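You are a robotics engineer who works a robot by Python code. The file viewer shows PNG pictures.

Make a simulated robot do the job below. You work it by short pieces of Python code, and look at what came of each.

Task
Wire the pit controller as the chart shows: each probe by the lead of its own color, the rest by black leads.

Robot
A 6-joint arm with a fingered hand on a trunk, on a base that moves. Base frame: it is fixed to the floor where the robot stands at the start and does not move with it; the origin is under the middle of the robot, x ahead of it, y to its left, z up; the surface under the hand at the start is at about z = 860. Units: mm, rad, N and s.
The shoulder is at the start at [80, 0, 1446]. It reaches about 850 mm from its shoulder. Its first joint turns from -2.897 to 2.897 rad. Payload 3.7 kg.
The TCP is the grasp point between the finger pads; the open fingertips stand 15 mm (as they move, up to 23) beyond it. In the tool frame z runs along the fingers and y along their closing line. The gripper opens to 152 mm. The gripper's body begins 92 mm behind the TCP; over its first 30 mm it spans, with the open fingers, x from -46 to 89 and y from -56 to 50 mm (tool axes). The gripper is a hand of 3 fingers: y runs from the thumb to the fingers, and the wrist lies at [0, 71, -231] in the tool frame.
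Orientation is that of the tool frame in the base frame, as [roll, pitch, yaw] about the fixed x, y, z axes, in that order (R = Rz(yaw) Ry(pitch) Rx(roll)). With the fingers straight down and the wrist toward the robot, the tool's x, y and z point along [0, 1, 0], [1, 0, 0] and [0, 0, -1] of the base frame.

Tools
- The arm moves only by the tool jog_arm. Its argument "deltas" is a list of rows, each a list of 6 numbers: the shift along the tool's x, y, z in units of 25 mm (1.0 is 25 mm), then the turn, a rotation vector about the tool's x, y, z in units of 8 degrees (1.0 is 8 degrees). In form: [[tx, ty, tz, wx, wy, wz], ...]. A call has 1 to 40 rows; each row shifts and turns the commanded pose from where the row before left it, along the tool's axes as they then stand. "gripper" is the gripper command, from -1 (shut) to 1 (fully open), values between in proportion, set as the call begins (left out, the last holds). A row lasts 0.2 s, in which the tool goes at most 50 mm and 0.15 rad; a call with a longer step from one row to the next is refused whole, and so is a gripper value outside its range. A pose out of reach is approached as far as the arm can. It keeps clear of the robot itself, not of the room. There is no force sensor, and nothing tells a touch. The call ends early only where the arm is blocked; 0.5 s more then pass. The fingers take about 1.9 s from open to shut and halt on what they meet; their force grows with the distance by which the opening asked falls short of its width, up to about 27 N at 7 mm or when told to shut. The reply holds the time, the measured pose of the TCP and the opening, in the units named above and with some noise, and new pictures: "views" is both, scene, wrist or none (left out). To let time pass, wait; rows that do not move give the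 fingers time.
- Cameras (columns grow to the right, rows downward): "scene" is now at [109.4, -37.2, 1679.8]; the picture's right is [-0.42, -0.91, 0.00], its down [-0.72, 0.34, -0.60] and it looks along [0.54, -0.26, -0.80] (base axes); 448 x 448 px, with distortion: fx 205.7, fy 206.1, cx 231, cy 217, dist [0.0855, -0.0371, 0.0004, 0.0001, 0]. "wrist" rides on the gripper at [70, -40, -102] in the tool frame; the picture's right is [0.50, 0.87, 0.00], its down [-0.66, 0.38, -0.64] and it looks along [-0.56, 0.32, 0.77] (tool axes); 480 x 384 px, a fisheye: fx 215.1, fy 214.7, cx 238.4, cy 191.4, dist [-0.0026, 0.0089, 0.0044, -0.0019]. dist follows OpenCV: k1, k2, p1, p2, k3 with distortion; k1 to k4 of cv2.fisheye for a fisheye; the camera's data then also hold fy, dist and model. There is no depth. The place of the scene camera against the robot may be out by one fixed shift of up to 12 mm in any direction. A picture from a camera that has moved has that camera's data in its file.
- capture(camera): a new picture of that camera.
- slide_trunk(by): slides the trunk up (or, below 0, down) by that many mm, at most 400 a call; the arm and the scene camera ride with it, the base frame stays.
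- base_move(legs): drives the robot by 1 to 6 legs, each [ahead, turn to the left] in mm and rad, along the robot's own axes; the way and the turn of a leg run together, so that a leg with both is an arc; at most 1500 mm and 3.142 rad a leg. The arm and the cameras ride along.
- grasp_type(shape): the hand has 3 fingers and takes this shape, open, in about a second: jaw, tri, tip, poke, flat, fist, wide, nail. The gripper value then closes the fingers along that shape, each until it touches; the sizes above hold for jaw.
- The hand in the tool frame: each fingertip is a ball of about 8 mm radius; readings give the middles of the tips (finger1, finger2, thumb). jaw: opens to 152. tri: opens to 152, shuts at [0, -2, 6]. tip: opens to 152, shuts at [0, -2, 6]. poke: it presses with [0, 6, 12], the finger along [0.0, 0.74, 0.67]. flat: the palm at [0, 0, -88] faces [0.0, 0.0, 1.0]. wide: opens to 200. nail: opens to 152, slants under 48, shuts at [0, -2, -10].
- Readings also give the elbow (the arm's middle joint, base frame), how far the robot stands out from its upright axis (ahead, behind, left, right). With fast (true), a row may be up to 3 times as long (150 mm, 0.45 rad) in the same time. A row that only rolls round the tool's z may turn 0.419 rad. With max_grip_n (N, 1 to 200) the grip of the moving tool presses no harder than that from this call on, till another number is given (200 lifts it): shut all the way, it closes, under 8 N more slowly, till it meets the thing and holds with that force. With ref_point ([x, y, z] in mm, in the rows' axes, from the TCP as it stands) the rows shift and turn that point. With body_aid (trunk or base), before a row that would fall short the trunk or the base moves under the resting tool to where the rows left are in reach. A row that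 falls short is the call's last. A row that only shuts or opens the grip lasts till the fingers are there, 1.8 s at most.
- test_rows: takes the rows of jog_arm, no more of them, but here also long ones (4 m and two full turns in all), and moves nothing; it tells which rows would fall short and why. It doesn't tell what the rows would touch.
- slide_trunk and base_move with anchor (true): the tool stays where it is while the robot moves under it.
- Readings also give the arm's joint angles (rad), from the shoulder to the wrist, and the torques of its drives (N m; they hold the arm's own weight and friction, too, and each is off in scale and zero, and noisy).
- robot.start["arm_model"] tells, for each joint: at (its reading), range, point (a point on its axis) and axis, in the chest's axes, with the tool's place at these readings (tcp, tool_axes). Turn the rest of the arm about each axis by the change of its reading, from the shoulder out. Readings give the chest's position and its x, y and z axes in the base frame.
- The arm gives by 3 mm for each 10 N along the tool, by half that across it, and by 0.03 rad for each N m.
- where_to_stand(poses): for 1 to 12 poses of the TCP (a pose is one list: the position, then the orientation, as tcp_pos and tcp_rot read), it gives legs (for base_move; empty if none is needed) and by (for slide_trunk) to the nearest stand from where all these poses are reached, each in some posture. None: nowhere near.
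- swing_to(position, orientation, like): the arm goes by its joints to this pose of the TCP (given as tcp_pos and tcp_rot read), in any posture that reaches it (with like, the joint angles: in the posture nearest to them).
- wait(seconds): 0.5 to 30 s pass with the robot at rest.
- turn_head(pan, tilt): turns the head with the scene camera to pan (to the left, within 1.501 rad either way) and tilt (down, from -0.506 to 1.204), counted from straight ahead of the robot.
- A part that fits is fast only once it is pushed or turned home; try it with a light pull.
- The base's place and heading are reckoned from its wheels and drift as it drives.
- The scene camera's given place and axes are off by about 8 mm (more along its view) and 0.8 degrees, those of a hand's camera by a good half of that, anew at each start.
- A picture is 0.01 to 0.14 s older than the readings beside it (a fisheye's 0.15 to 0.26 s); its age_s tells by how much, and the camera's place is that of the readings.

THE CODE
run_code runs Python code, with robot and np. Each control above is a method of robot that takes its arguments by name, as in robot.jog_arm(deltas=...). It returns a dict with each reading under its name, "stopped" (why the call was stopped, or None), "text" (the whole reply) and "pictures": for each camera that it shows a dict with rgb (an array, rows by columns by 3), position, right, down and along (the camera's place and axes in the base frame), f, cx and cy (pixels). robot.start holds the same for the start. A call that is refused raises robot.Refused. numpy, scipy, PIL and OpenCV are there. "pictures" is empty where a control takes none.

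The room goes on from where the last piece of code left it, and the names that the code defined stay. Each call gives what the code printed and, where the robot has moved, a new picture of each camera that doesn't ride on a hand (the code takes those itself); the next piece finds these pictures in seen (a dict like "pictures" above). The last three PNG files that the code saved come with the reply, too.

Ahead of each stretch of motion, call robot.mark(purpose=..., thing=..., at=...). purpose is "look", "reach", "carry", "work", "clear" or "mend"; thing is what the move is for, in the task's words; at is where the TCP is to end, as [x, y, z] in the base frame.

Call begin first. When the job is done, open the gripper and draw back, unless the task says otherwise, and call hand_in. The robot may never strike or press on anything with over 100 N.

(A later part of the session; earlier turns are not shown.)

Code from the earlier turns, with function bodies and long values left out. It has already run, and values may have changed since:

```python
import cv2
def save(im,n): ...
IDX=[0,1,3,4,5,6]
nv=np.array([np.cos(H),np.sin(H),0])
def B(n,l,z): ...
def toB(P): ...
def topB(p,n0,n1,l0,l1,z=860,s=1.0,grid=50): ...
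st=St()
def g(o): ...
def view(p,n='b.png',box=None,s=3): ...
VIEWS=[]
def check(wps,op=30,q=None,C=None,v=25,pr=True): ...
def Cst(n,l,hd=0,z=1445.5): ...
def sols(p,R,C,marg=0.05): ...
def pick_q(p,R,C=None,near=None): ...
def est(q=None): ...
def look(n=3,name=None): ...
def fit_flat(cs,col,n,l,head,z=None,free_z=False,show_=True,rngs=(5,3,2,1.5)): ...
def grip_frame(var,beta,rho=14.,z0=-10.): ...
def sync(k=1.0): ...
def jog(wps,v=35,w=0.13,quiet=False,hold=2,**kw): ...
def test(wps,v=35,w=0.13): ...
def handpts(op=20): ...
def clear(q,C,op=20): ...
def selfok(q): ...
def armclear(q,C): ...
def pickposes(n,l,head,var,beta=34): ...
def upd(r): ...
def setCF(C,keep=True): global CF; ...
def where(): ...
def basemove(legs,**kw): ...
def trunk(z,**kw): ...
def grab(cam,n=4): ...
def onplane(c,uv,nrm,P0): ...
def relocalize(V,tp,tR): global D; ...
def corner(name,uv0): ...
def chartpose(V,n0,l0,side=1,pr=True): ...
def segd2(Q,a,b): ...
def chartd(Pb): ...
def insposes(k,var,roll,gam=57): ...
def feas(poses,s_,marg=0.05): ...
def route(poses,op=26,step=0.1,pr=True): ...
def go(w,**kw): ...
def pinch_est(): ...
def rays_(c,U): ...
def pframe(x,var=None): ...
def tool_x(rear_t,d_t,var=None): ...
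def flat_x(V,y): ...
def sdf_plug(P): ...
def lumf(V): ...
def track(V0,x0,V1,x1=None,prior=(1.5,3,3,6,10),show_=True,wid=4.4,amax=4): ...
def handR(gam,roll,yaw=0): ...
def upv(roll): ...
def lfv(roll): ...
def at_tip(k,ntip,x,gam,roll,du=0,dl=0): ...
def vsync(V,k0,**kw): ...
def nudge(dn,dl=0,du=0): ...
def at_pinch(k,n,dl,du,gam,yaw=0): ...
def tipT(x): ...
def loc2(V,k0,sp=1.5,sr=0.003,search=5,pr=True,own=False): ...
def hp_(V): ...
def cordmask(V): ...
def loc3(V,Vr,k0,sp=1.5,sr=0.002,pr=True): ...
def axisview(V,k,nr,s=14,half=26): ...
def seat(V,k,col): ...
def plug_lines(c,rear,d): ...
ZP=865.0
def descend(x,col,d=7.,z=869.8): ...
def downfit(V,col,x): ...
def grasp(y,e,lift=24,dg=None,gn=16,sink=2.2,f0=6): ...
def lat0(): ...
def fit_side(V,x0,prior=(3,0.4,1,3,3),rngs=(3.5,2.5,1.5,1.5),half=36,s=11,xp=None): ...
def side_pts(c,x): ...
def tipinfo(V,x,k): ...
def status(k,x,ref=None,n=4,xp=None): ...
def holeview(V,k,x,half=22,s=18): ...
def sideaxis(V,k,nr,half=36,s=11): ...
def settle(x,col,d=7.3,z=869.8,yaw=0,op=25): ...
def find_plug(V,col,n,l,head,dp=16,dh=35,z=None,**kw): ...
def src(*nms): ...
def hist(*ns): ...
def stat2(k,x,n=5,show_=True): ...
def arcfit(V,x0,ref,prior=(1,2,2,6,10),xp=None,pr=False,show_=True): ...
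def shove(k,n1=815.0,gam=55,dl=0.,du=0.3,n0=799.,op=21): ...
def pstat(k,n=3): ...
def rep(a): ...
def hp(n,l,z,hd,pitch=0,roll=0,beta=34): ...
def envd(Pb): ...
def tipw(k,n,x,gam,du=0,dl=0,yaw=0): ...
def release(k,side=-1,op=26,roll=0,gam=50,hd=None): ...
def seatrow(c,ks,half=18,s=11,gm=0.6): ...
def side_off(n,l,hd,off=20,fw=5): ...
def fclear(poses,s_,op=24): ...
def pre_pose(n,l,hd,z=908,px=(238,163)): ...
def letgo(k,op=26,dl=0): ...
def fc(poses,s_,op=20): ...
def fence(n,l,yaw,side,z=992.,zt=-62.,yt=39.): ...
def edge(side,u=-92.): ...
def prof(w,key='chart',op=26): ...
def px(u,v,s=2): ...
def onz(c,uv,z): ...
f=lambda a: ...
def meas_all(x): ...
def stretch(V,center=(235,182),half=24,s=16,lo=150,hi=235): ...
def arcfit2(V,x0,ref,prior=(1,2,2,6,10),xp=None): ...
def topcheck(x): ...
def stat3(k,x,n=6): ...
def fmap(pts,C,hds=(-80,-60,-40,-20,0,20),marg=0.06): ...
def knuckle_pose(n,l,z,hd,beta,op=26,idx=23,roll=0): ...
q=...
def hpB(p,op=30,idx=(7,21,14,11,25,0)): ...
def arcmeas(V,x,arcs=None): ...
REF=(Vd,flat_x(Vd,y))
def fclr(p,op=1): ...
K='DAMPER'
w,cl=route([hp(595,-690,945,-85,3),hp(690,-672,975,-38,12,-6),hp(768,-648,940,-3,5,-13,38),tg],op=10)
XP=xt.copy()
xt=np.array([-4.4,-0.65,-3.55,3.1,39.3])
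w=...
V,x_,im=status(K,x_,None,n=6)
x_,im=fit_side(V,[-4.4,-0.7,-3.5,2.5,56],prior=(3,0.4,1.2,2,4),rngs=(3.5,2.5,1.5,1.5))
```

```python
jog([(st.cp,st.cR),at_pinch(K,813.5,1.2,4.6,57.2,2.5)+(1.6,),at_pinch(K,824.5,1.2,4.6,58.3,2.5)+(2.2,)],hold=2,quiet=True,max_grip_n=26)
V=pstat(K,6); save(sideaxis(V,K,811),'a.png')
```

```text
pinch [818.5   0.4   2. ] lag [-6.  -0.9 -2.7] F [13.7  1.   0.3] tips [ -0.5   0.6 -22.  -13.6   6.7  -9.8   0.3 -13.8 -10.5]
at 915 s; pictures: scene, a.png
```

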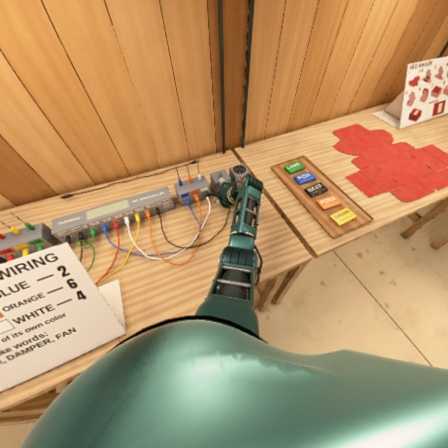

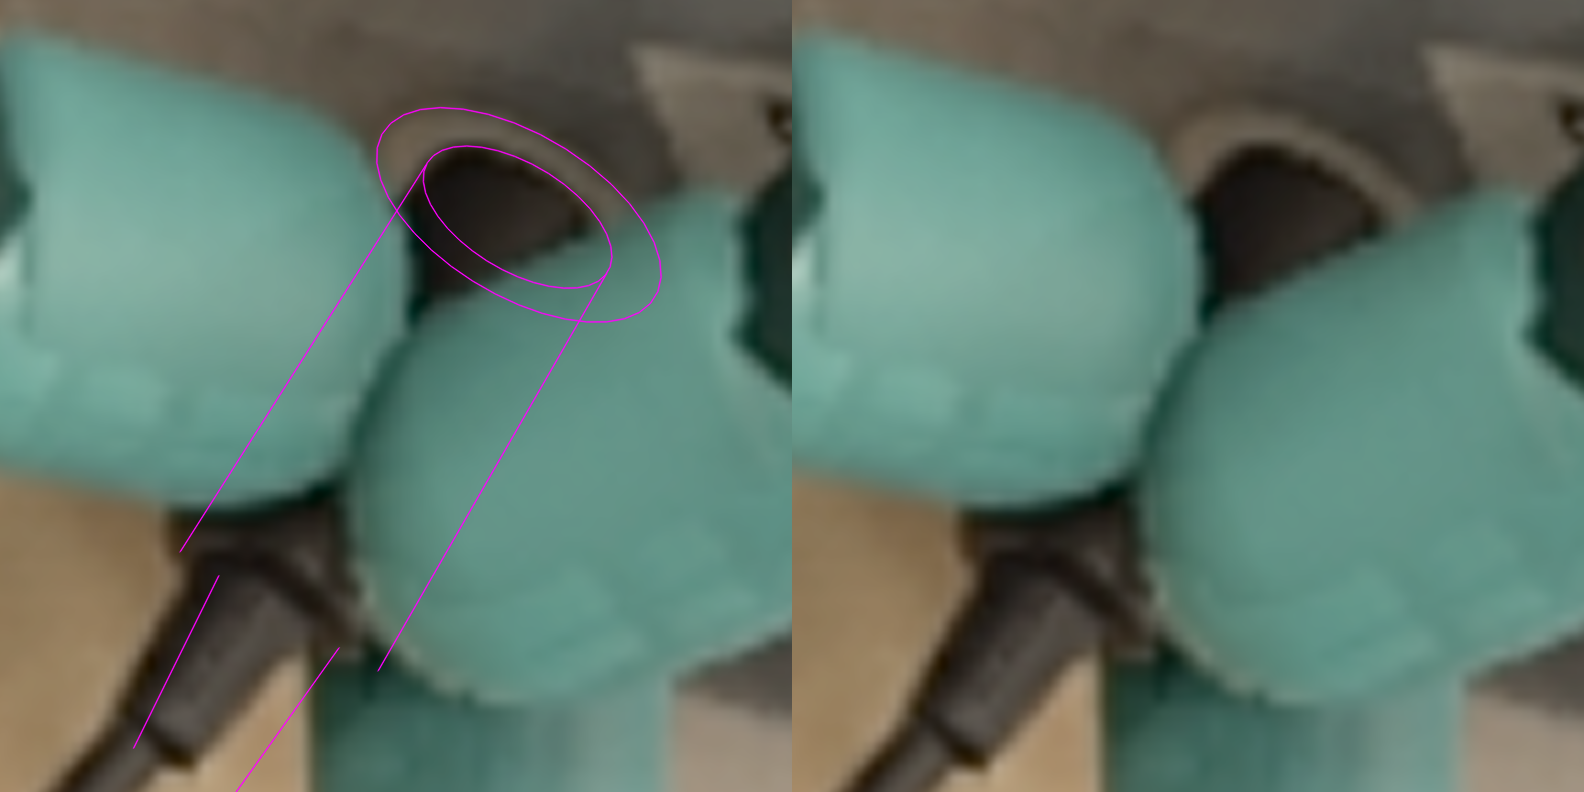

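```python
c=letgo(K,dl=6); save(seatrow(c,[K,'WHITE'],half=24,s=11,gm=0.6),'z.png'); view(c,'w.png',s=2)
```

```text
ik err 0.0002 margins [2.25 1.5  1.05 2.25 0.35 2.77] maxstep 0.1 qend [ 0.61  0.58  0.    1.37  0.61 -1.66  0.24] {'table': 12, 'wall': 259, 'boxes': -4, 'probes': 67, 'chart': 269, 'plugs': 25}
test(7 rows): every row is in reach
at 919 s; pictures: scene, z.png, w.png
```

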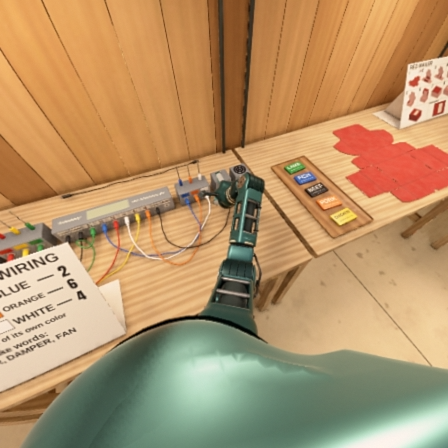

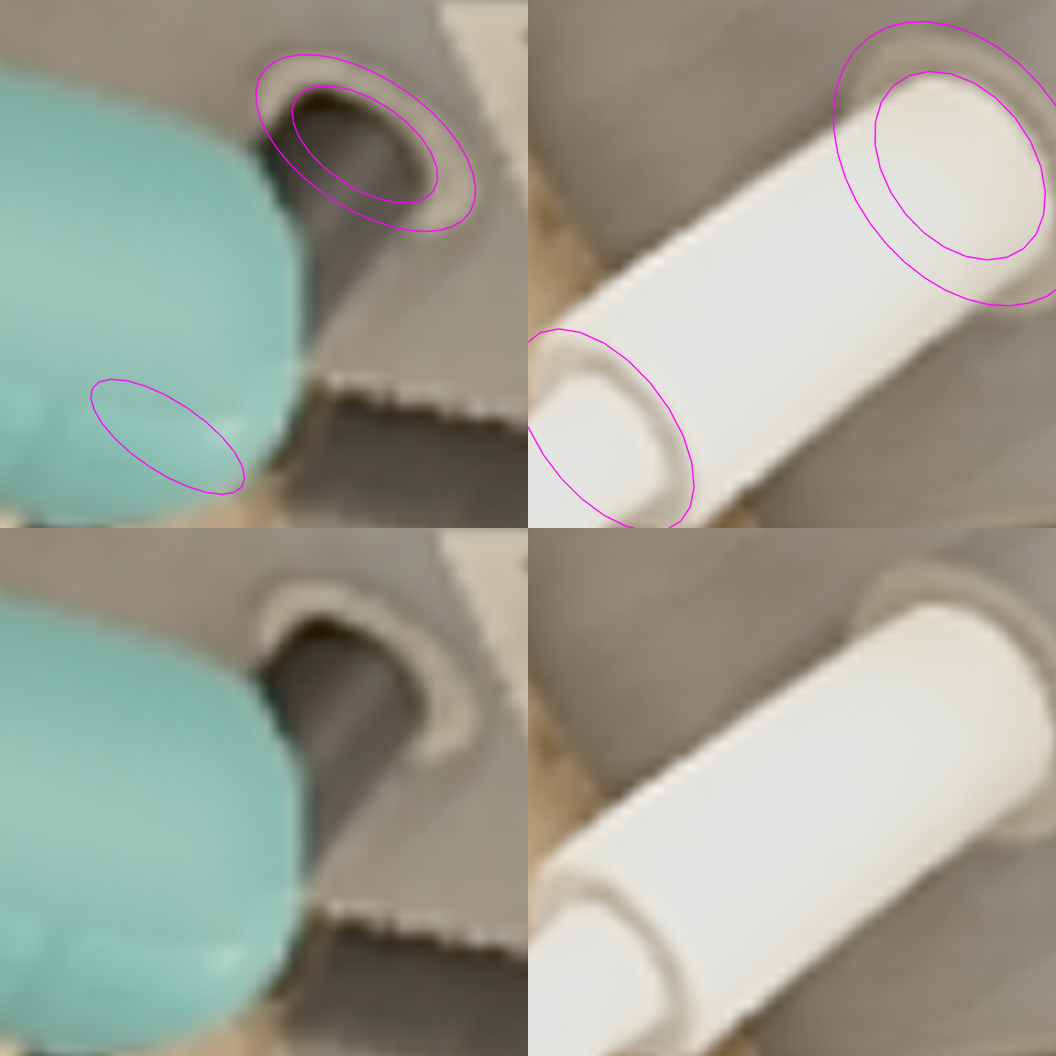

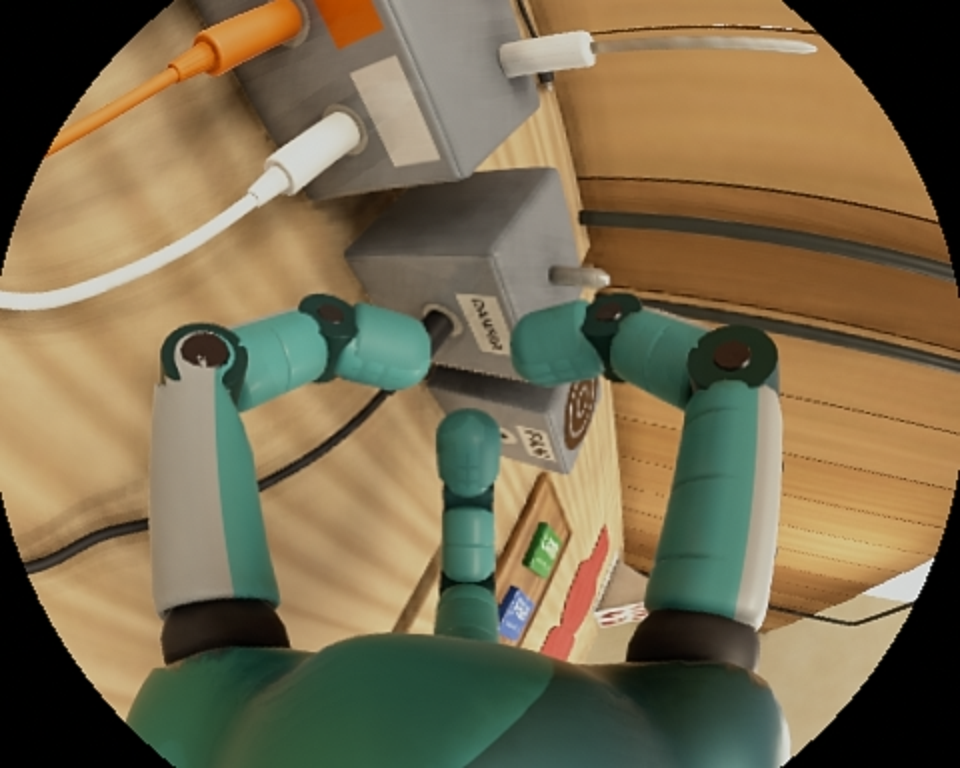

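```python
VAR='f2'; TIPL=37.5; ROLL=0
_handpts=handpts
def handpts(op=20):
    if op<=48: return _handpts(op)
    P=_handpts(20)[:7].tolist(); rho=op/2+8; b=np.array([42.,-88]); t=np.array([rho,6.]); d=np.linalg.norm(t-b); u=(t-b)/d; off=np.sqrt(max(52.5**2-(d/2)**2,0)); kn=(b+t)/2+off*np.array([u[1],-u[0]])
    for az in(30,150,270):
        c,s_=np.cos(np.radians(az)),np.sin(np.radians(az))
        for (r_,z_),w in((t,8),(t+(kn-t)*.25,8.5),(t+(kn-t)*.5,9),(t+(kn-t)*.75,9),(kn,11),((kn+b)/2,11),(b,14)): P.append((r_*c,r_*s_,z_,w))
    return np.array(P,float)
def thumb_pose(n,l,z,hd,beta,op=152,roll=0):
    R=hp(1000,0,900,hd,0,roll,beta)[1]; return B(n,l,z)-R@np.array([0,-(op/2+8),6.]),R
C2=Cst(452,-372,0,1300)
for hd,be in((120,0),(120,6),(110,8),(100,12),(90,15)):
    for a,op in(((1085,-69,930),152),((1096,-69,869.5),152),((1027,-66,869.5),100)):
        p=thumb_pose(*a,hd,be,op); print(hd,be,a,hpB(p,op,(7,14,21,25)),[(q[IDX].round(2).tolist(),bool(selfok(q)),list(clear(q,C2,op).values())) for q in sols(*p,C2,0.04)])
print([(p['tips'].ravel().round(0).tolist()) for p in VIEWS if np.abs(p['tips']).max()>30][:8])
```

```text
120 0 (1085, -69, 930) [[959.0, -142.0, 930.0], [959.0, 4.0, 930.0], [1085.0, -69.0, 930.0], [1073.0, -69.0, 981.0]] [([-0.65, 0.73, 1.34, -0.4, -1.5, -2.58], True, [62, 15, 45, 57, 34, 114])]
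120 0 (1096, -69, 869.5) [[970.0, -142.0, 870.0], [970.0, 4.0, 870.0], [1096.0, -69.0, 870.0], [1084.0, -69.0, 921.0]] [([-0.64, 0.71, 1.16, -0.41, -1.3, -2.51], True, [2, 4, 56, 71, 36, 103])]
120 0 (1027, -66, 869.5) [[940.0, -116.0, 870.0], [940.0, -16.0, 870.0], [1027.0, -66.0, 870.0], [1041.0, -66.0, 920.0]] [([-0.7, 0.6, 1.36, -0.43, -1.41, -2.5], True, [2, 56, 16, 30, 29, 85])]
120 6 (1085, -69, 930) [[959.0, -142.0, 930.0], [959.0, 3.0, 943.0], [1085.0, -69.0, 930.0], [1076.0, -74.0, 982.0]] [([-0.6, 0.73, 1.37, -0.29, -1.51, -2.58], True, [62, 15, 45, 57, 43, 114])]
120 6 (1096, -69, 869.5) [[970.0, -142.0, 870.0], [970.0, 3.0, 883.0], [1096.0, -69.0, 870.0], [1087.0, -74.0, 921.0]] [([-0.59, 0.7, 1.19, -0.29, -1.31, -2.53], True, [2, 4, 56, 75, 45, 104])]
120 6 (1027, -66, 869.5) [[940.0, -116.0, 870.0], [940.0, -16.0, 879.0], [1027.0, -66.0, 870.0], [1043.0, -71.0, 919.0]] [([-0.64, 0.6, 1.39, -0.31, -1.42, -2.51], True, [2, 54, 19, 33, 37, 87])]
110 8 (1085, -69, 930) [[948.0, -119.0, 930.0], [974.0, 23.0, 948.0], [1085.0, -69.0, 930.0], [1076.0, -74.0, 982.0]] [([-0.63, 0.77, 1.31, -0.36, -1.54, -2.39], True, [62, 15, 34, 72, 40, 105])]
110 8 (1096, -69, 869.5) [[959.0, -119.0, 870.0], [985.0, 23.0, 887.0], [1096.0, -69.0, 870.0], [1087.0, -74.0, 921.0]] [([-0.61, 0.74, 1.12, -0.37, -1.34, -2.32], True, [2, 4, 45, 83, 41, 111])]
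110 8 (1027, -66, 869.5) [[933.0, -100.0, 870.0], [950.0, -2.0, 882.0], [1027.0, -66.0, 870.0], [1043.0, -75.0, 919.0]] [([-0.66, 0.62, 1.35, -0.39, -1.46, -2.32], True, [2, 54, 9, 43, 33, 78])]
100 12 (1085, -69, 930) [[942.0, -94.0, 930.0], [992.0, 40.0, 956.0], [1085.0, -69.0, 930.0], [1076.0, -76.0, 981.0]] [([-0.63, 0.8, 1.26, -0.4, -1.57, -2.19], True, [62, 15, 28, 90, 40, 98])]
100 12 (1096, -69, 869.5) [[953.0, -94.0, 870.0], [1003.0, 40.0, 896.0], [1096.0, -69.0, 870.0], [1087.0, -76.0, 921.0]] [([-0.62, 0.78, 1.06, -0.4, -1.37, -2.12], True, [2, 4, 39, 81, 41, 109])]
100 12 (1027, -66, 869.5) [[928.0, -83.0, 870.0], [963.0, 9.0, 888.0], [1027.0, -66.0, 870.0], [1042.0, -81.0, 918.0]] [([-0.66, 0.64, 1.33, -0.41, -1.5, -2.13], True, [2, 55, 2, 57, 32, 70])]
90 15 (1085, -69, 930) [[940.0, -69.0, 930.0], [1012.0, 53.0, 963.0], [1085.0, -69.0, 930.0], [1075.0, -77.0, 981.0]] [([-0.65, 0.83, 1.2, -0.44, -1.6, -2.0], True, [62, 15, 26, 77, 40, 95])]
90 15 (1096, -69, 869.5) [[951.0, -69.0, 870.0], [1023.0, 53.0, 902.0], [1096.0, -69.0, 870.0], [1086.0, -77.0, 920.0]] [([-0.63, 0.81, 1.0, -0.44, -1.39, -1.92], True, [2, 4, 37, 77, 41, 106])]
90 15 (1027, -66, 869.5) [[927.0, -66.0, 870.0], [977.0, 18.0, 892.0], [1027.0, -66.0, 870.0], [1039.0, -86.0, 917.0]] [([-0.67, 0.65, 1.3, -0.45, -1.54, -1.94], True, [2, 58, -2, 61, 30, 67])]
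Traceback (most recent call last):
  File "code423", line 16, in <module>
    print([(p['tips'].ravel().round(0).tolist()) for p in VIEWS if np.abs(p['tips']).max()>30][:8])
                                                                          ~^^^^^^^^
KeyError: 'tips'
at 919 s; pictures: none, as the robot has not moved
```

```python
sync()
pre=hp(700,-290,1020,70,0,0,26)
w,cl=route([hp(745,-520,1030,10,8,0,36),pre],op=30)
q=pick_q(*pre); print([min(clear(q,Cst(n,-372,0,1300),30).items(),key=lambda kv:kv[1]) for n in range(158,453,42)])
hov=thumb_pose(1078,-69,925,119,5)
robot.mark(purpose='reach',thing='left plug of the last black lead',at=list(map(float,thumb_pose(1096,-69,869.5,119,5)[0])))
if min(cl.values())>12 and min(min(clear(q,Cst(n,-372,0,1300),30).values()) for n in range(158,456,20))>25 and go(w,hold=0):
    r=basemove([[293,0.002]])
    if not r['stopped']:
        V=look(5,'k3a'); view(V,'w.png',s=2); save(topB(V,860,1130,-400,60,z=863,s=3.5,grid=20),'t.png')
```

```text
Traceback (most recent call last):
  File "code424", line 3, in <module>
    w,cl=route([hp(745,-520,1030,10,8,0,36),pre],op=30)
         ~~~~~^^^^^^^^^^^^^^^^^^^^^^^^^^^^^^^^^^^^^^^^^
  File "code117", line 4, in route
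    for ps_ in poses: qs.append(pick_q(ps_[0],ps_[1],near=qs[-1]))
                                ~~~~~~^^^^^^^^^^^^^^^^^^^^^^^^^^^
  File "code37", line 4, in pick_q
    assert s_,'no IK'
           ^^
AssertionError: no IK
at 919 s; pictures: none, as the robot has not moved
```

```python
ok=None
for via in(hp(750,-540,1020,45,8,0,36),hp(750,-540,1020,40,18,0,38),hp(750,-540,1010,55,5,0,36)):
  for pre in(hp(700,-290,1020,70,0,0,28),hp(700,-290,1010,75,0,0,30),hp(700,-290,1020,70,6,0,34)):
    try:
        w,cl=route([via,pre],op=30); q=pick_q(*pre); m=min(min(clear(q,Cst(n,-372,0,1300),30).values()) for n in range(158,456,20)); print(m)
        if ok is None and min(cl.values())>12 and m>25: ok=w
    except Exception as ex: print('ERR',ex)
print([tuple(toB(p+R@grip_frame(VAR,0)[0]).round().astype(int).tolist()) for p,R,_ in ok[::2]])
```

```text
ERR no IK
rows 30 qend [-0.07  0.55  0.    1.99 -0.09 -1.94 -2.19] {'table': 51, 'wall': 272, 'boxes': 32, 'probes': 52, 'chart': 108, 'plugs': 29} selfok True
59
rows 30 qend [ 0.    0.5   0.    2.06  0.05 -1.91 -2.03] {'table': 51, 'wall': 272, 'boxes': 32, 'probes': 52, 'chart': 108, 'plugs': 29} selfok True
53
ERR no IK
rows 29 qend [-0.07  0.55  0.    1.99 -0.09 -1.94 -2.19] {'table': 51, 'wall': 279, 'boxes': 33, 'probes': 56, 'chart': 108, 'plugs': 30} selfok True
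59
rows 29 qend [ 0.    0.5   0.    2.06  0.05 -1.91 -2.03] {'table': 51, 'wall': 279, 'boxes': 33, 'probes': 56, 'chart': 108, 'plugs': 30} selfok True
53
ERR no IK
rows 32 qend [-0.07  0.55  0.    1.99 -0.09 -1.94 -2.19] {'table': 50, 'wall': 267, 'boxes': 31, 'probes': 47, 'chart': 108, 'plugs': 29} selfok True
59
rows 32 qend [ 0.    0.5   0.    2.06  0.05 -1.91 -2.03] {'table': 50, 'wall': 267, 'boxes': 31, 'probes': 47, 'chart': 108, 'plugs': 29} selfok True
53
[(805, -616, 954), (812, -605, 973), (816, -593, 989), (816, -580, 1003), (814, -566, 1013), (808, -554, 1020), (801, -544, 1024), (791, -537, 1025), (781, -533, 1024), (769, -533, 1023), (756, -537, 1021), (751, -506, 1018), (747, -439, 1015), (734, -376, 1012), (713, -317, 1011)]
at 919 s; pictures: none, as the robot has not moved
```

```python
pre=hp(700,-290,1020,70,6,0,34); ok=None
for mid in([pre],[hp(765,-560,1000,12,12,0,42),pre],[hp(760,-540,1010,25,15,0,40),pre],[hp(750,-540,1020,40,18,0,38),pre]):
    try:
        w,cl=route(mid,op=30)
        if min(cl.values())>20: ok=w; break
    except Exception as ex: print('ERR',ex)
print([tuple(toB(p+R@grip_frame(VAR,0)[0]).round().astype(int).tolist()) for p,R,_ in ok[::2]])
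robot.mark(purpose='reach',thing='left plug of the last black lead',at=list(map(float,thumb_pose(1096,-69,869.5,119,5)[0])))
if go(ok,hold=0):
    r=basemove([[293,0.002]])
    if not r['stopped']:
        V=look(5,'k3a'); view(V,'w.png',s=2); save(topB(V,860,1130,-400,60,z=863,s=3.5,grid=20),'t.png')
```

```text
rows 25 qend [ 0.    0.5   0.    2.06  0.05 -1.91 -2.03] {'table': 50, 'wall': 259, 'boxes': 26, 'probes': 33, 'chart': 108, 'plugs': 19} selfok True
rows 29 qend [ 0.    0.5   0.    2.06  0.05 -1.91 -2.03] {'table': 47, 'wall': 279, 'boxes': 32, 'probes': 55, 'chart': 108, 'plugs': 29} selfok True
[(804, -617, 950), (808, -610, 963), (810, -601, 974), (810, -591, 983), (808, -581, 990), (803, -572, 994), (797, -565, 997), (788, -561, 999), (777, -559, 999), (765, -560, 1000), (766, -500, 1004), (760, -441, 1007), (746, -386, 1011), (726, -335, 1016), (700, -290, 1020)]
test(29 rows): every row is in reach
t 925.1 pinch [ 698.3 -290.8 1019.1] fk-cmd [-1.7 -0.8 -0.9] [-0.39 -0.3   0.38] open 27.8 rho [22.  22.1 21.3] z [ -8.7  -9.7 -10.5] tipz [1015.5 1037.5 1017.2] 
   q [0.003, 0.492, 0.0, 2.068, 0.045, -1.902, -2.039] tq [0.08, 12.23, -0.6, 3.3, 0.22, 0.78, 0.04]
base [ 446.9 -368.3 1300. ] hd 0.0
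t 927.2 pinch [ 988.2 -288.6 1019.7] fk-cmd [-0.3 -1.3 -0.3] [-0.09 -0.22  0.21] open 27.8 rho [22.  22.1 21.3] z [ -8.7  -9.7 -10.5] tipz [1016.1 1038.1 1017.7] 
   q [0.007, 0.494, 0.0, 2.065, 0.049, -1.902, -2.035] tq [-0.66, 11.44, -0.68, 3.38, 0.01, 0.85, 0.03]
at 927 s; pictures: scene, w.png, t.png
```

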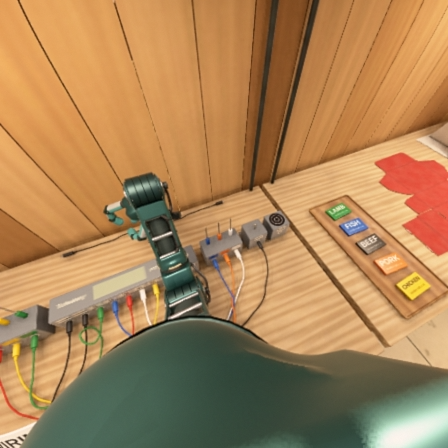

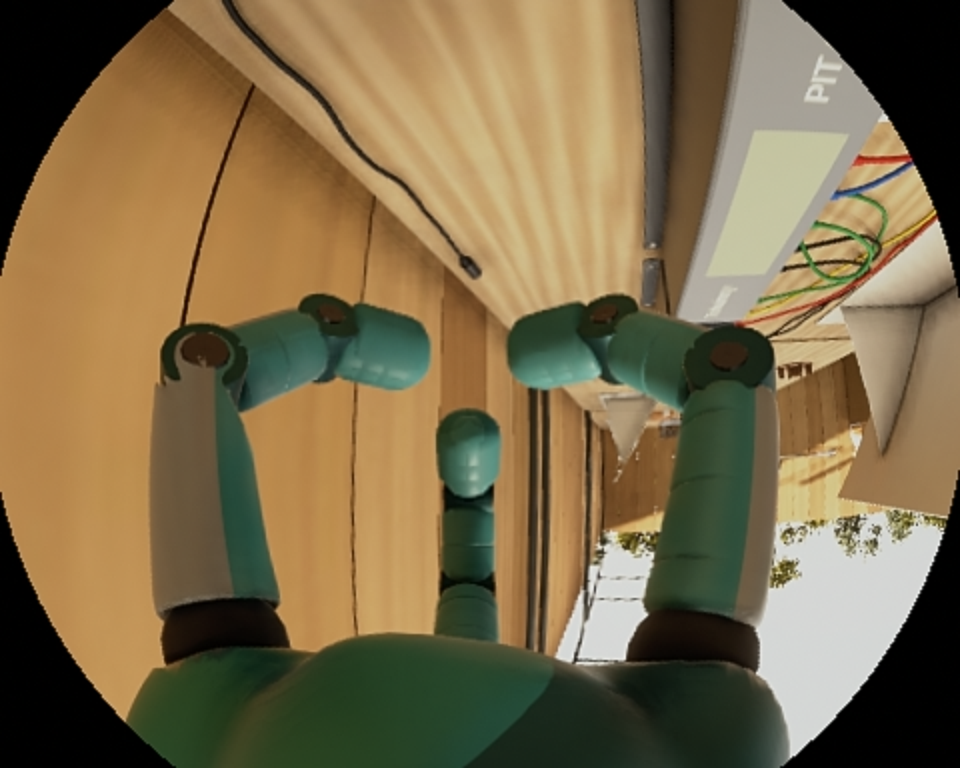

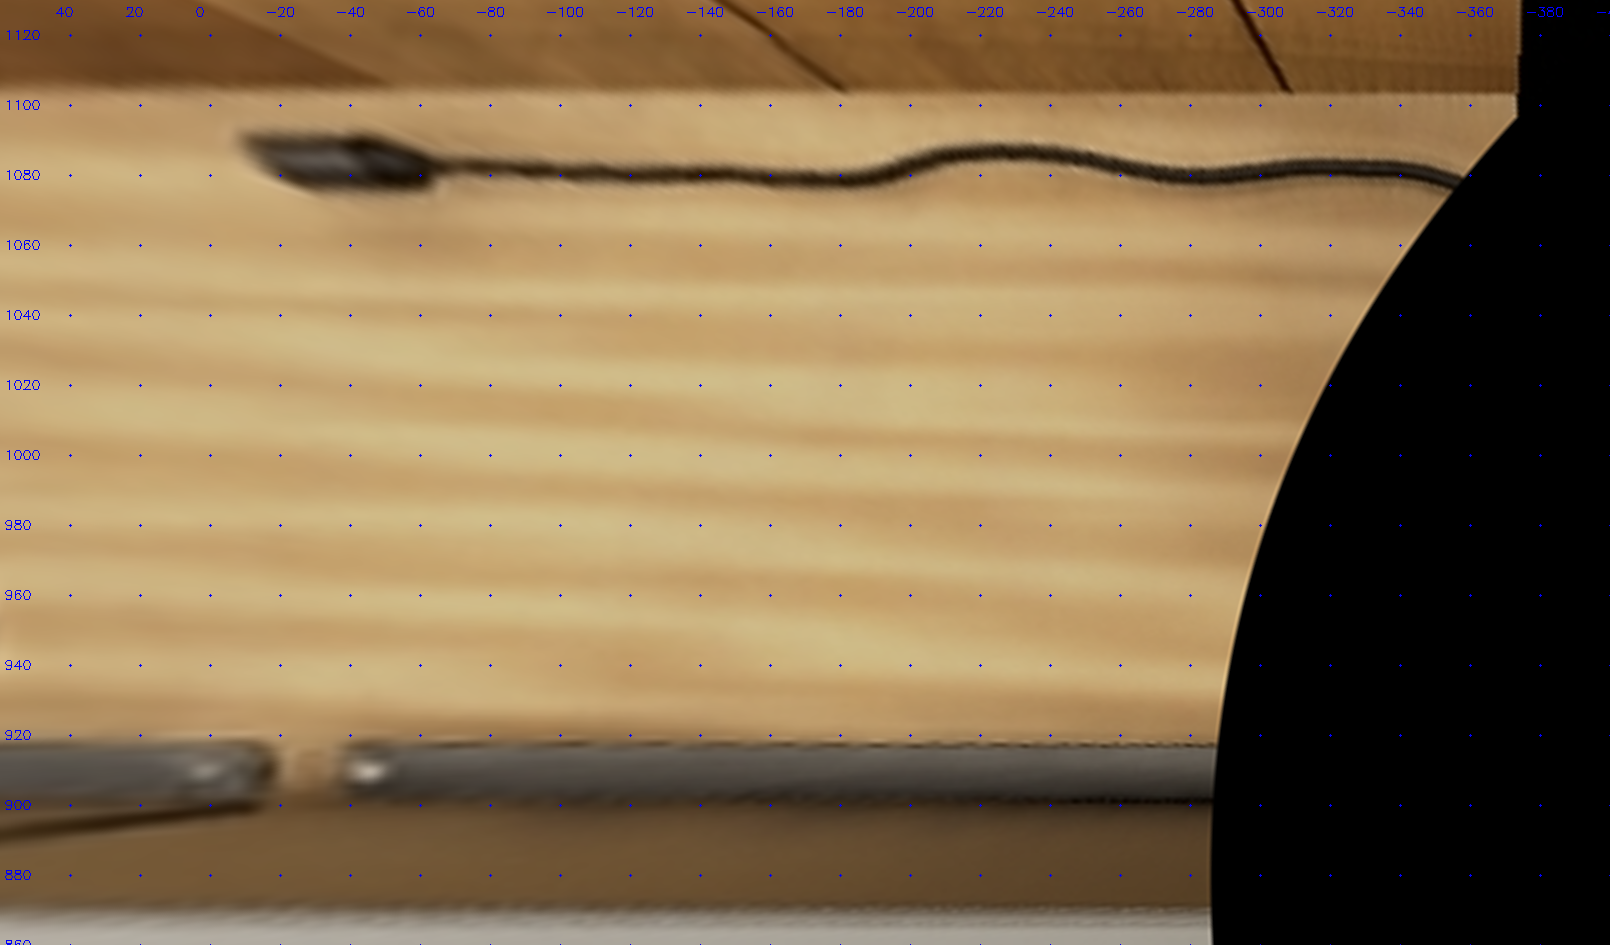

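```python
relocalize(V,V['tp']+3.0*nv,V['tR']); sync()
hov=thumb_pose(1083,-69,905,119,5)
w,cl=route([thumb_pose(1075,-150,975,100,16),hov],op=152)
w=[(p,R,30) for p,R,_ in w]
if min(cl.values())>10 and go(w,hold=3,gripper=1):
    V=look(6,'k3h'); view(V,'w.png',s=2); save(topB(V,1000,1125,-160,20,z=863,s=6,grid=20),'t.png'); print(st.tips, toB(st.tips@V['tR'].T+V['tp']).round(1))
```

```text
base [ 449.9 -368.3 1300. ] hd 0.0
rows 10 qend [-0.61  0.7   0.    1.33 -0.32 -1.45 -2.55] {'table': 37, 'wall': 16, 'boxes': 32, 'probes': 58, 'chart': 37, 'plugs': 81} selfok True
test(10 rows): every row is in reach
t 930.2 pinch [1002.9  -74.9  922.6] fk-cmd [-0.3  0.1 -1.4] [-0.06  0.16 -0.11] open 150.5 rho [84.6 84.6 84.8] z [6.2 5.7 6.3] tipz [903.5 915.  903. ] 
   q [-0.607, 0.702, 0.0, 1.326, -0.316, -1.449, -2.543] tq [0.05, 16.41, -0.79, 4.96, -0.27, 0.57, -0.09]
[[ 73.5  41.9   6.2]
 [-73.4  42.    5.7]
 [ -0.2 -84.8   6.3]] [[ 955.4 -140.1  903.5]
 [ 958.4    6.4  915. ]
 [1083.5  -68.8  903. ]]
at 930 s; pictures: scene, w.png, t.png
```

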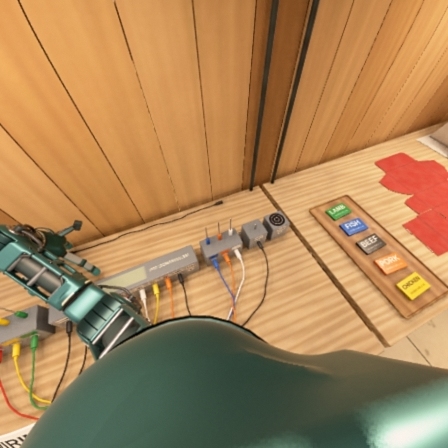

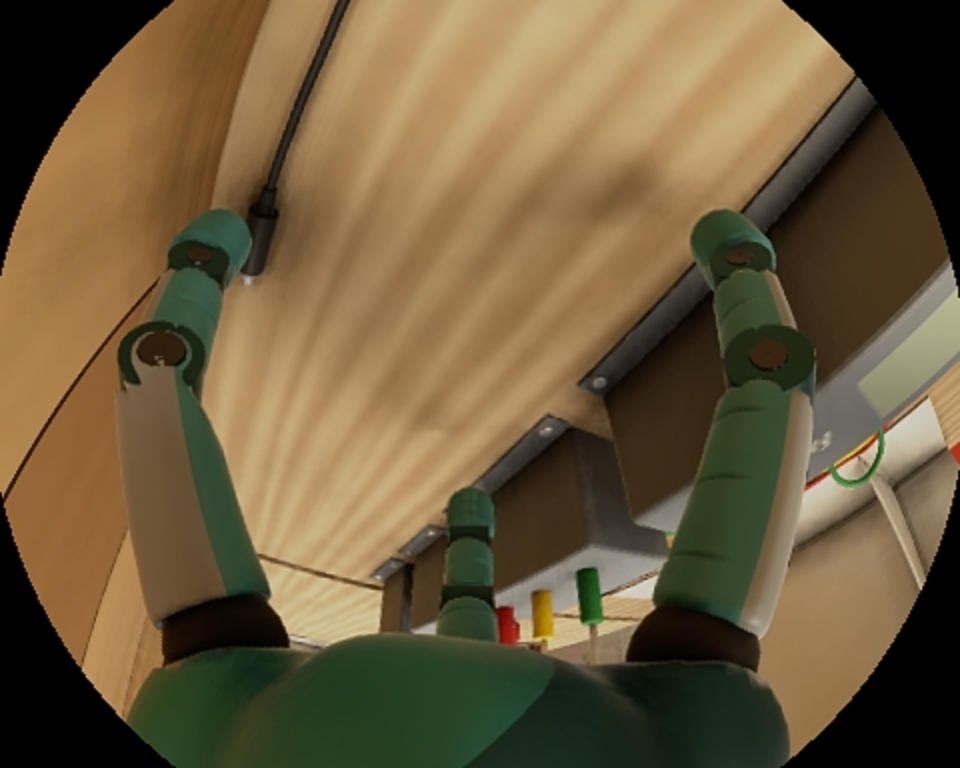

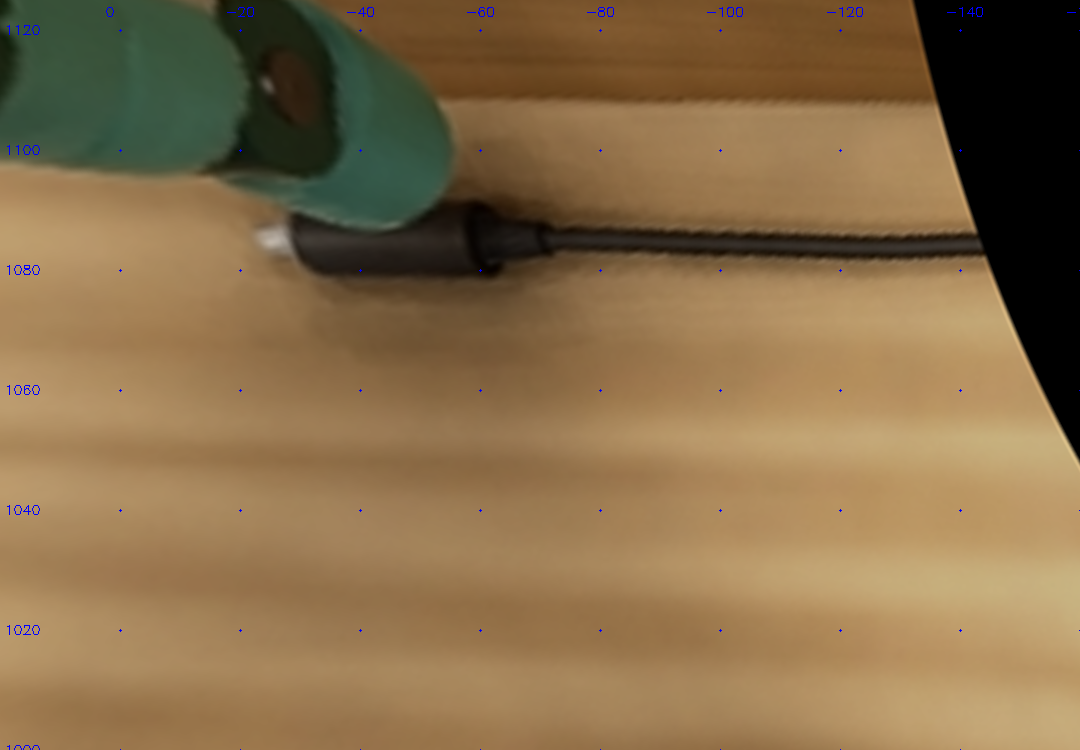

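```python
w=[thumb_pose(1095,-67,886,119,5)+(11,),thumb_pose(1096.6,-67,870.5,119,5)+(5.5,)]
w2=[thumb_pose(1060+26,-67,870.5,119,5)+(5.5,),thumb_pose(1024+26,-67,870.6,119,5)+(8,)]
bad,path=check(w,op=152)
if bad<0.01 and test(w+w2):
    jog(w,hold=1,quiet=True); tp,tR=est(); print(toB(st.tips@tR.T+tp).round(1))
    robot.mark(purpose='work',thing='rake the black plug away from the wall',at=list(map(float,w2[-1][0])))
    jog(w2,hold=2,gripper=g(100))
    V=look(6,'k3r'); view(V,'w.png',s=2); save(topB(V,940,1125,-200,20,z=863,s=5,grid=20),'t.png'); print(toB(st.tips@V['tR'].T+V['tp']).round(1))
```

```text
ik err 0.0001 margins [2.27 1.44 1.14 2.54 0.65 0.48] maxstep 0.05 qend [-0.59  0.71  0.    1.17 -0.32 -1.31 -2.51] {'table': 3, 'wall': 3, 'boxes': 54, 'probes': 72, 'chart': 39, 'plugs': 105}
test(13 rows): every row is in reach
[[ 969.6 -137.9  870.1]
 [ 972.7    8.5  881.6]
 [1097.8  -66.8  869.8]]
t 933.9 pinch [970.6 -72.7 890.3] fk-cmd [0.5 0.3 0.7] [-0.02  0.   -0.14] open 100.1 rho [58.3 58.9 58.3] z [7.2 6.1 6.9] tipz [871.2 880.  871.5] 
   q [-0.651, 0.593, 0.0, 1.407, -0.342, -1.433, -2.496] tq [-0.12, 14.78, -0.74, 4.77, -0.17, 0.59, -0.13]
[[ 936.8 -115.3  871.2]
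 [ 937.7  -14.3  880. ]
 [1024.8  -66.6  871.5]]
at 934 s; pictures: scene, w.png, t.png
```

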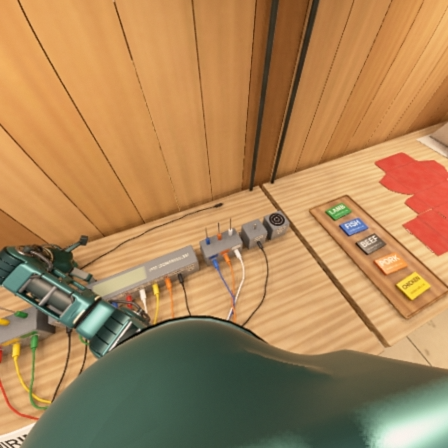

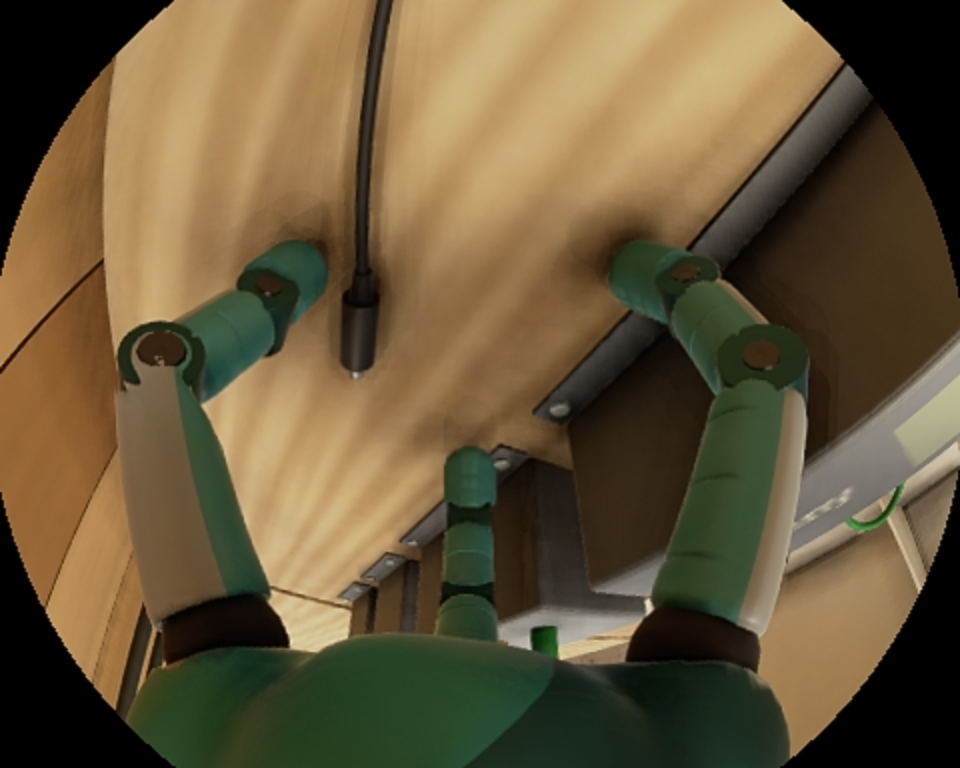

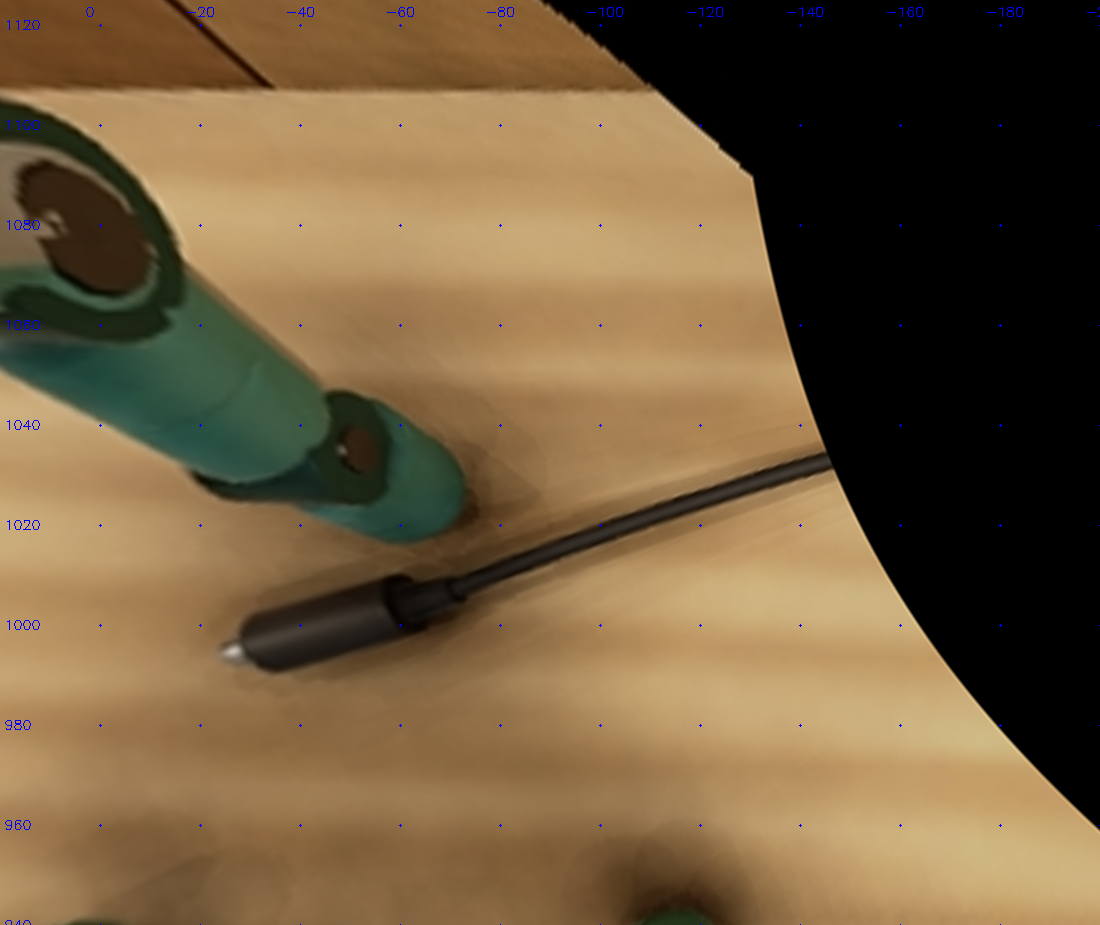

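```python
x=find_plug(V,'black',1003.5,-61.5,105,dp=8,dh=12,z=ZP); sync()
robot.mark(purpose='reach',thing='left plug of the last black lead',at=list(map(float,hp(x[0]-2,x[1]+7,869.6,x[2])[0])))
w0=[hp(980,-68,912,115,0,0,13)+(16,)]
w=[hp(x[0]-1.9,x[1]+7,893,x[2])+(12,)]
bad,path=check(w0+w,op=60)
if bad<0.01 and abs(x[2]-105)<5:
    jog(w0,hold=0,quiet=True); jog(w,hold=3,gripper=g(24))
    V=look(6,'k3L'); view(V,'w.png',s=2); x=find_plug(V,'black',x[0],x[1],x[2],dp=6,dh=8,z=ZP)
```

```text
coarse [  0.42 998.5  -59.    93.  ]
plug black rear n,l,head,z [998.5 -64.3  91.9 865. ] sd [0.25 0.23 0.68 0.01] med 0.39 [29]
ik err 0.0000 margins [2.24 1.53 1.15 2.58 0.53 0.53] maxstep 0.08 qend [-0.5   0.56  0.    1.42 -0.11 -1.37 -1.98] {'table': 5, 'wall': 44, 'boxes': 23, 'probes': 43, 'chart': 36, 'plugs': 79}
at 934 s; pictures: fit.png
```

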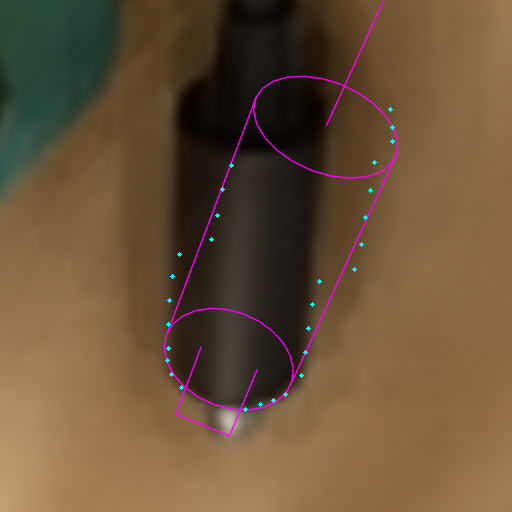

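```python
x=fit_flat(V,'black',1003.9,-61.8,106,z=ZP,rngs=(2,1.5,1.2))
w=[hp(x[0]-1.9,x[1]+7,893,x[2])+(12,)]
bad,path=check(w0+w,op=60)
if bad<0.01 and abs(x[2]-106)<4 and abs(x[0]-1004)<2:
    jog(w0,hold=0,quiet=True); jog(w,hold=3,gripper=g(24))
    V=look(6,'k3L'); view(V,'w.png',s=2); x=fit_flat(V,'black',x[0],x[1],x[2],z=ZP,rngs=(3,2,1.5))
```

```text
plug black rear n,l,head,z [1004.5  -63.3  106.   865. ] sd [0.13 0.14 0.38 0.01] med 0.14 [33]
ik err 0.0000 margins [2.24 1.53 1.15 2.58 0.53 0.53] maxstep 0.07 qend [-0.45  0.62  0.    1.29  0.07 -1.3  -2.26] {'table': 5, 'wall': 31, 'boxes': 23, 'probes': 43, 'chart': 36, 'plugs': 86}
t 936.5 pinch [1002.7  -56.3  892.9] fk-cmd [ 0.1 -0.  -0.1] [-0.06  0.12  0.29] open 26.4 rho [18.5 18.3 21.8] z [-12.3 -12.1 -11.1] tipz [893.5 908.7 891.6] 
   q [-0.447, 0.625, 0.0, 1.292, 0.072, -1.304, -2.269] tq [-0.58, 14.72, -0.5, 5.58, 0.15, 0.71, 0.01]
plug black rear n,l,head,z [1004.5  -61.9  106.2  865. ] sd [0.14 0.26 0.38 0.01] med 0.27 [34]
at 936 s; pictures: scene, w.png, fit.png
```

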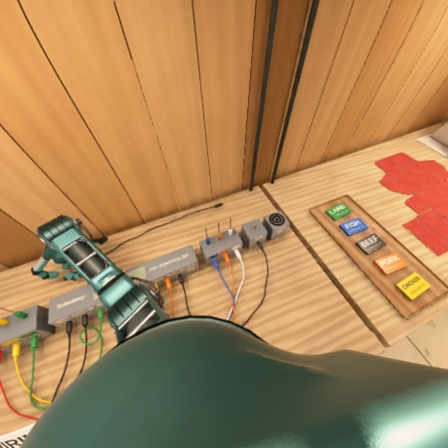

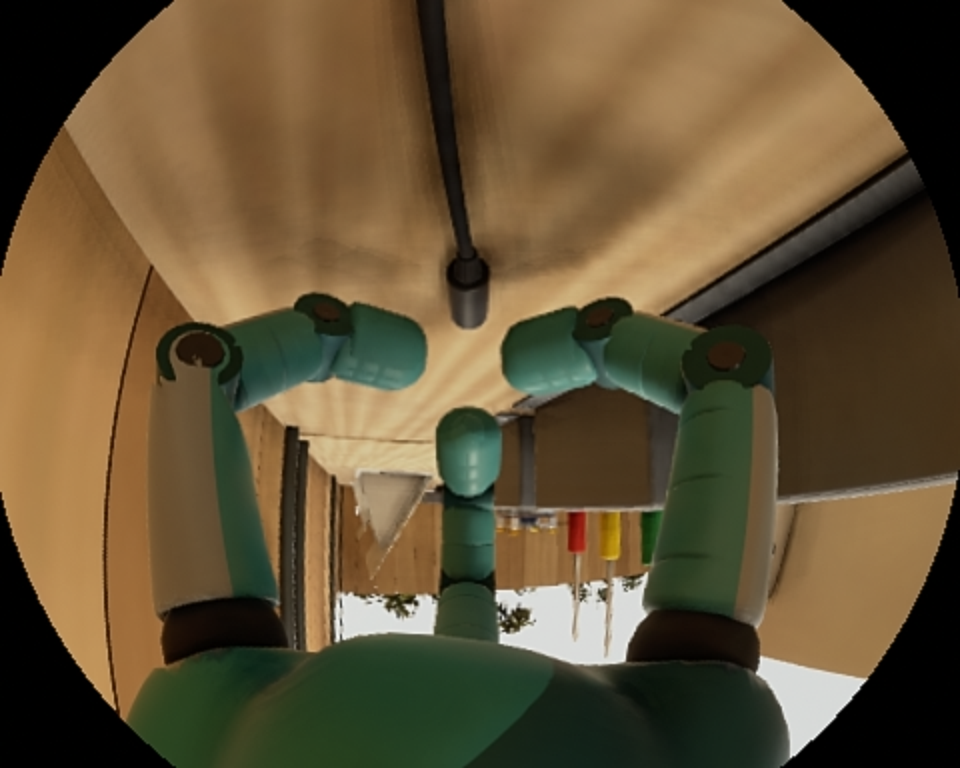

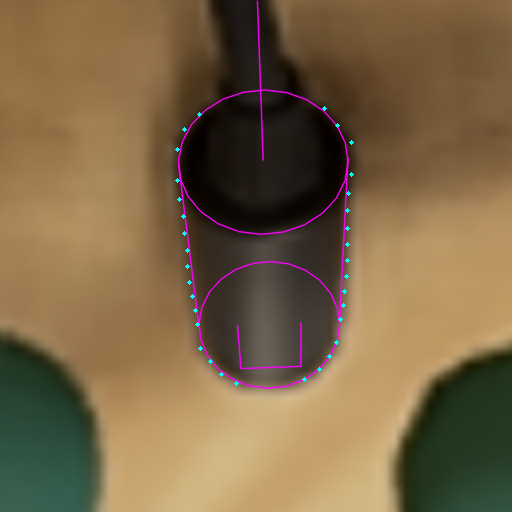

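```python
x[1]=-62.6
Vd,y,e=descend(x,'black',d=5.2,z=869.5); view(Vd,'w.png',s=2)
if np.abs(e-[5.6,0]).max()<2.8 and abs(y[2]-x[2])<3:
    REF2=REF; REF=(Vd,flat_x(Vd,y)); print(REF[1])
    V=grasp(y,e,dg=float(np.clip(e[0],5.0,6.8)),sink=2.6)
    xt,im=arcfit(V,[-5.5,0.3,-4.5,0,38],REF); save(im,'fit2.png'); print(lat0(),st.tips.ravel(),topcheck(xt))
```

```text
ik err 0.0000 margins [2.42 1.55 1.19 2.79 0.73 0.72] maxstep 0.05 qend [-0.44  0.61  0.    1.23  0.08 -1.22 -2.28] {'table': -2, 'wall': 29, 'boxes': 43, 'probes': 89, 'chart': 64, 'plugs': 78}
t 938.0 pinch [1003.4  -57.3  871.2] fk-cmd [0.4 0.3 1.7] [-0.16  0.11 -0.09] open 23.1 rho [20.3 20.3 20. ] z [-10.2  -9.8 -10. ] tipz [869.8 886.2 869.5] 
   q [-0.445, 0.614, 0.0, 1.229, 0.072, -1.232, -2.274] tq [-0.24, 12.57, -0.72, 3.3, -0.23, 0.69, -0.17]
plug black rear n,l,head,z [1005.1  -60.7  106.7  864.6] sd [0.12 0.39 0.37 0.01] med 0.21 [37]
pinch ahead of rear 3.7, left 0.6
[-3.71570497 -0.68025653 -6.59738847  0.57077842 33.88261377]
closed 11.9 [ 13.5   7.5 -11.   -9.5   5.3 -12.3  -0.1 -14.5 -10.3] [1003.2  -56.5  869.9]
lifted 11.3
t 941.7 pinch [1003.   -55.8  892.9] fk-cmd [-0.2  0.5 -0.6] [ 0.21 -0.09 -0.13] open 9.9 rho [15.3  8.2 14.5] z [ -9.8 -13.6 -10.3] tipz [892.7 904.4 893. ] 
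   q [-0.447, 0.623, 0.0, 1.293, 0.073, -1.299, -2.267] tq [-0.28, 14.77, -0.61, 5.12, 0.17, 0.74, 0.02]
arcfit [-5.24  0.21 -4.44  7.91 45.19] sd [0.96 0.07 0.12 0.71 0.69]
0.49032124826824014 [ 12.8   8.3  -9.8  -7.1   4.1 -13.6  -0.1 -14.5 -10.3] 17.8
at 942 s; pictures: scene, fit.png, w.png, fit2.png
```

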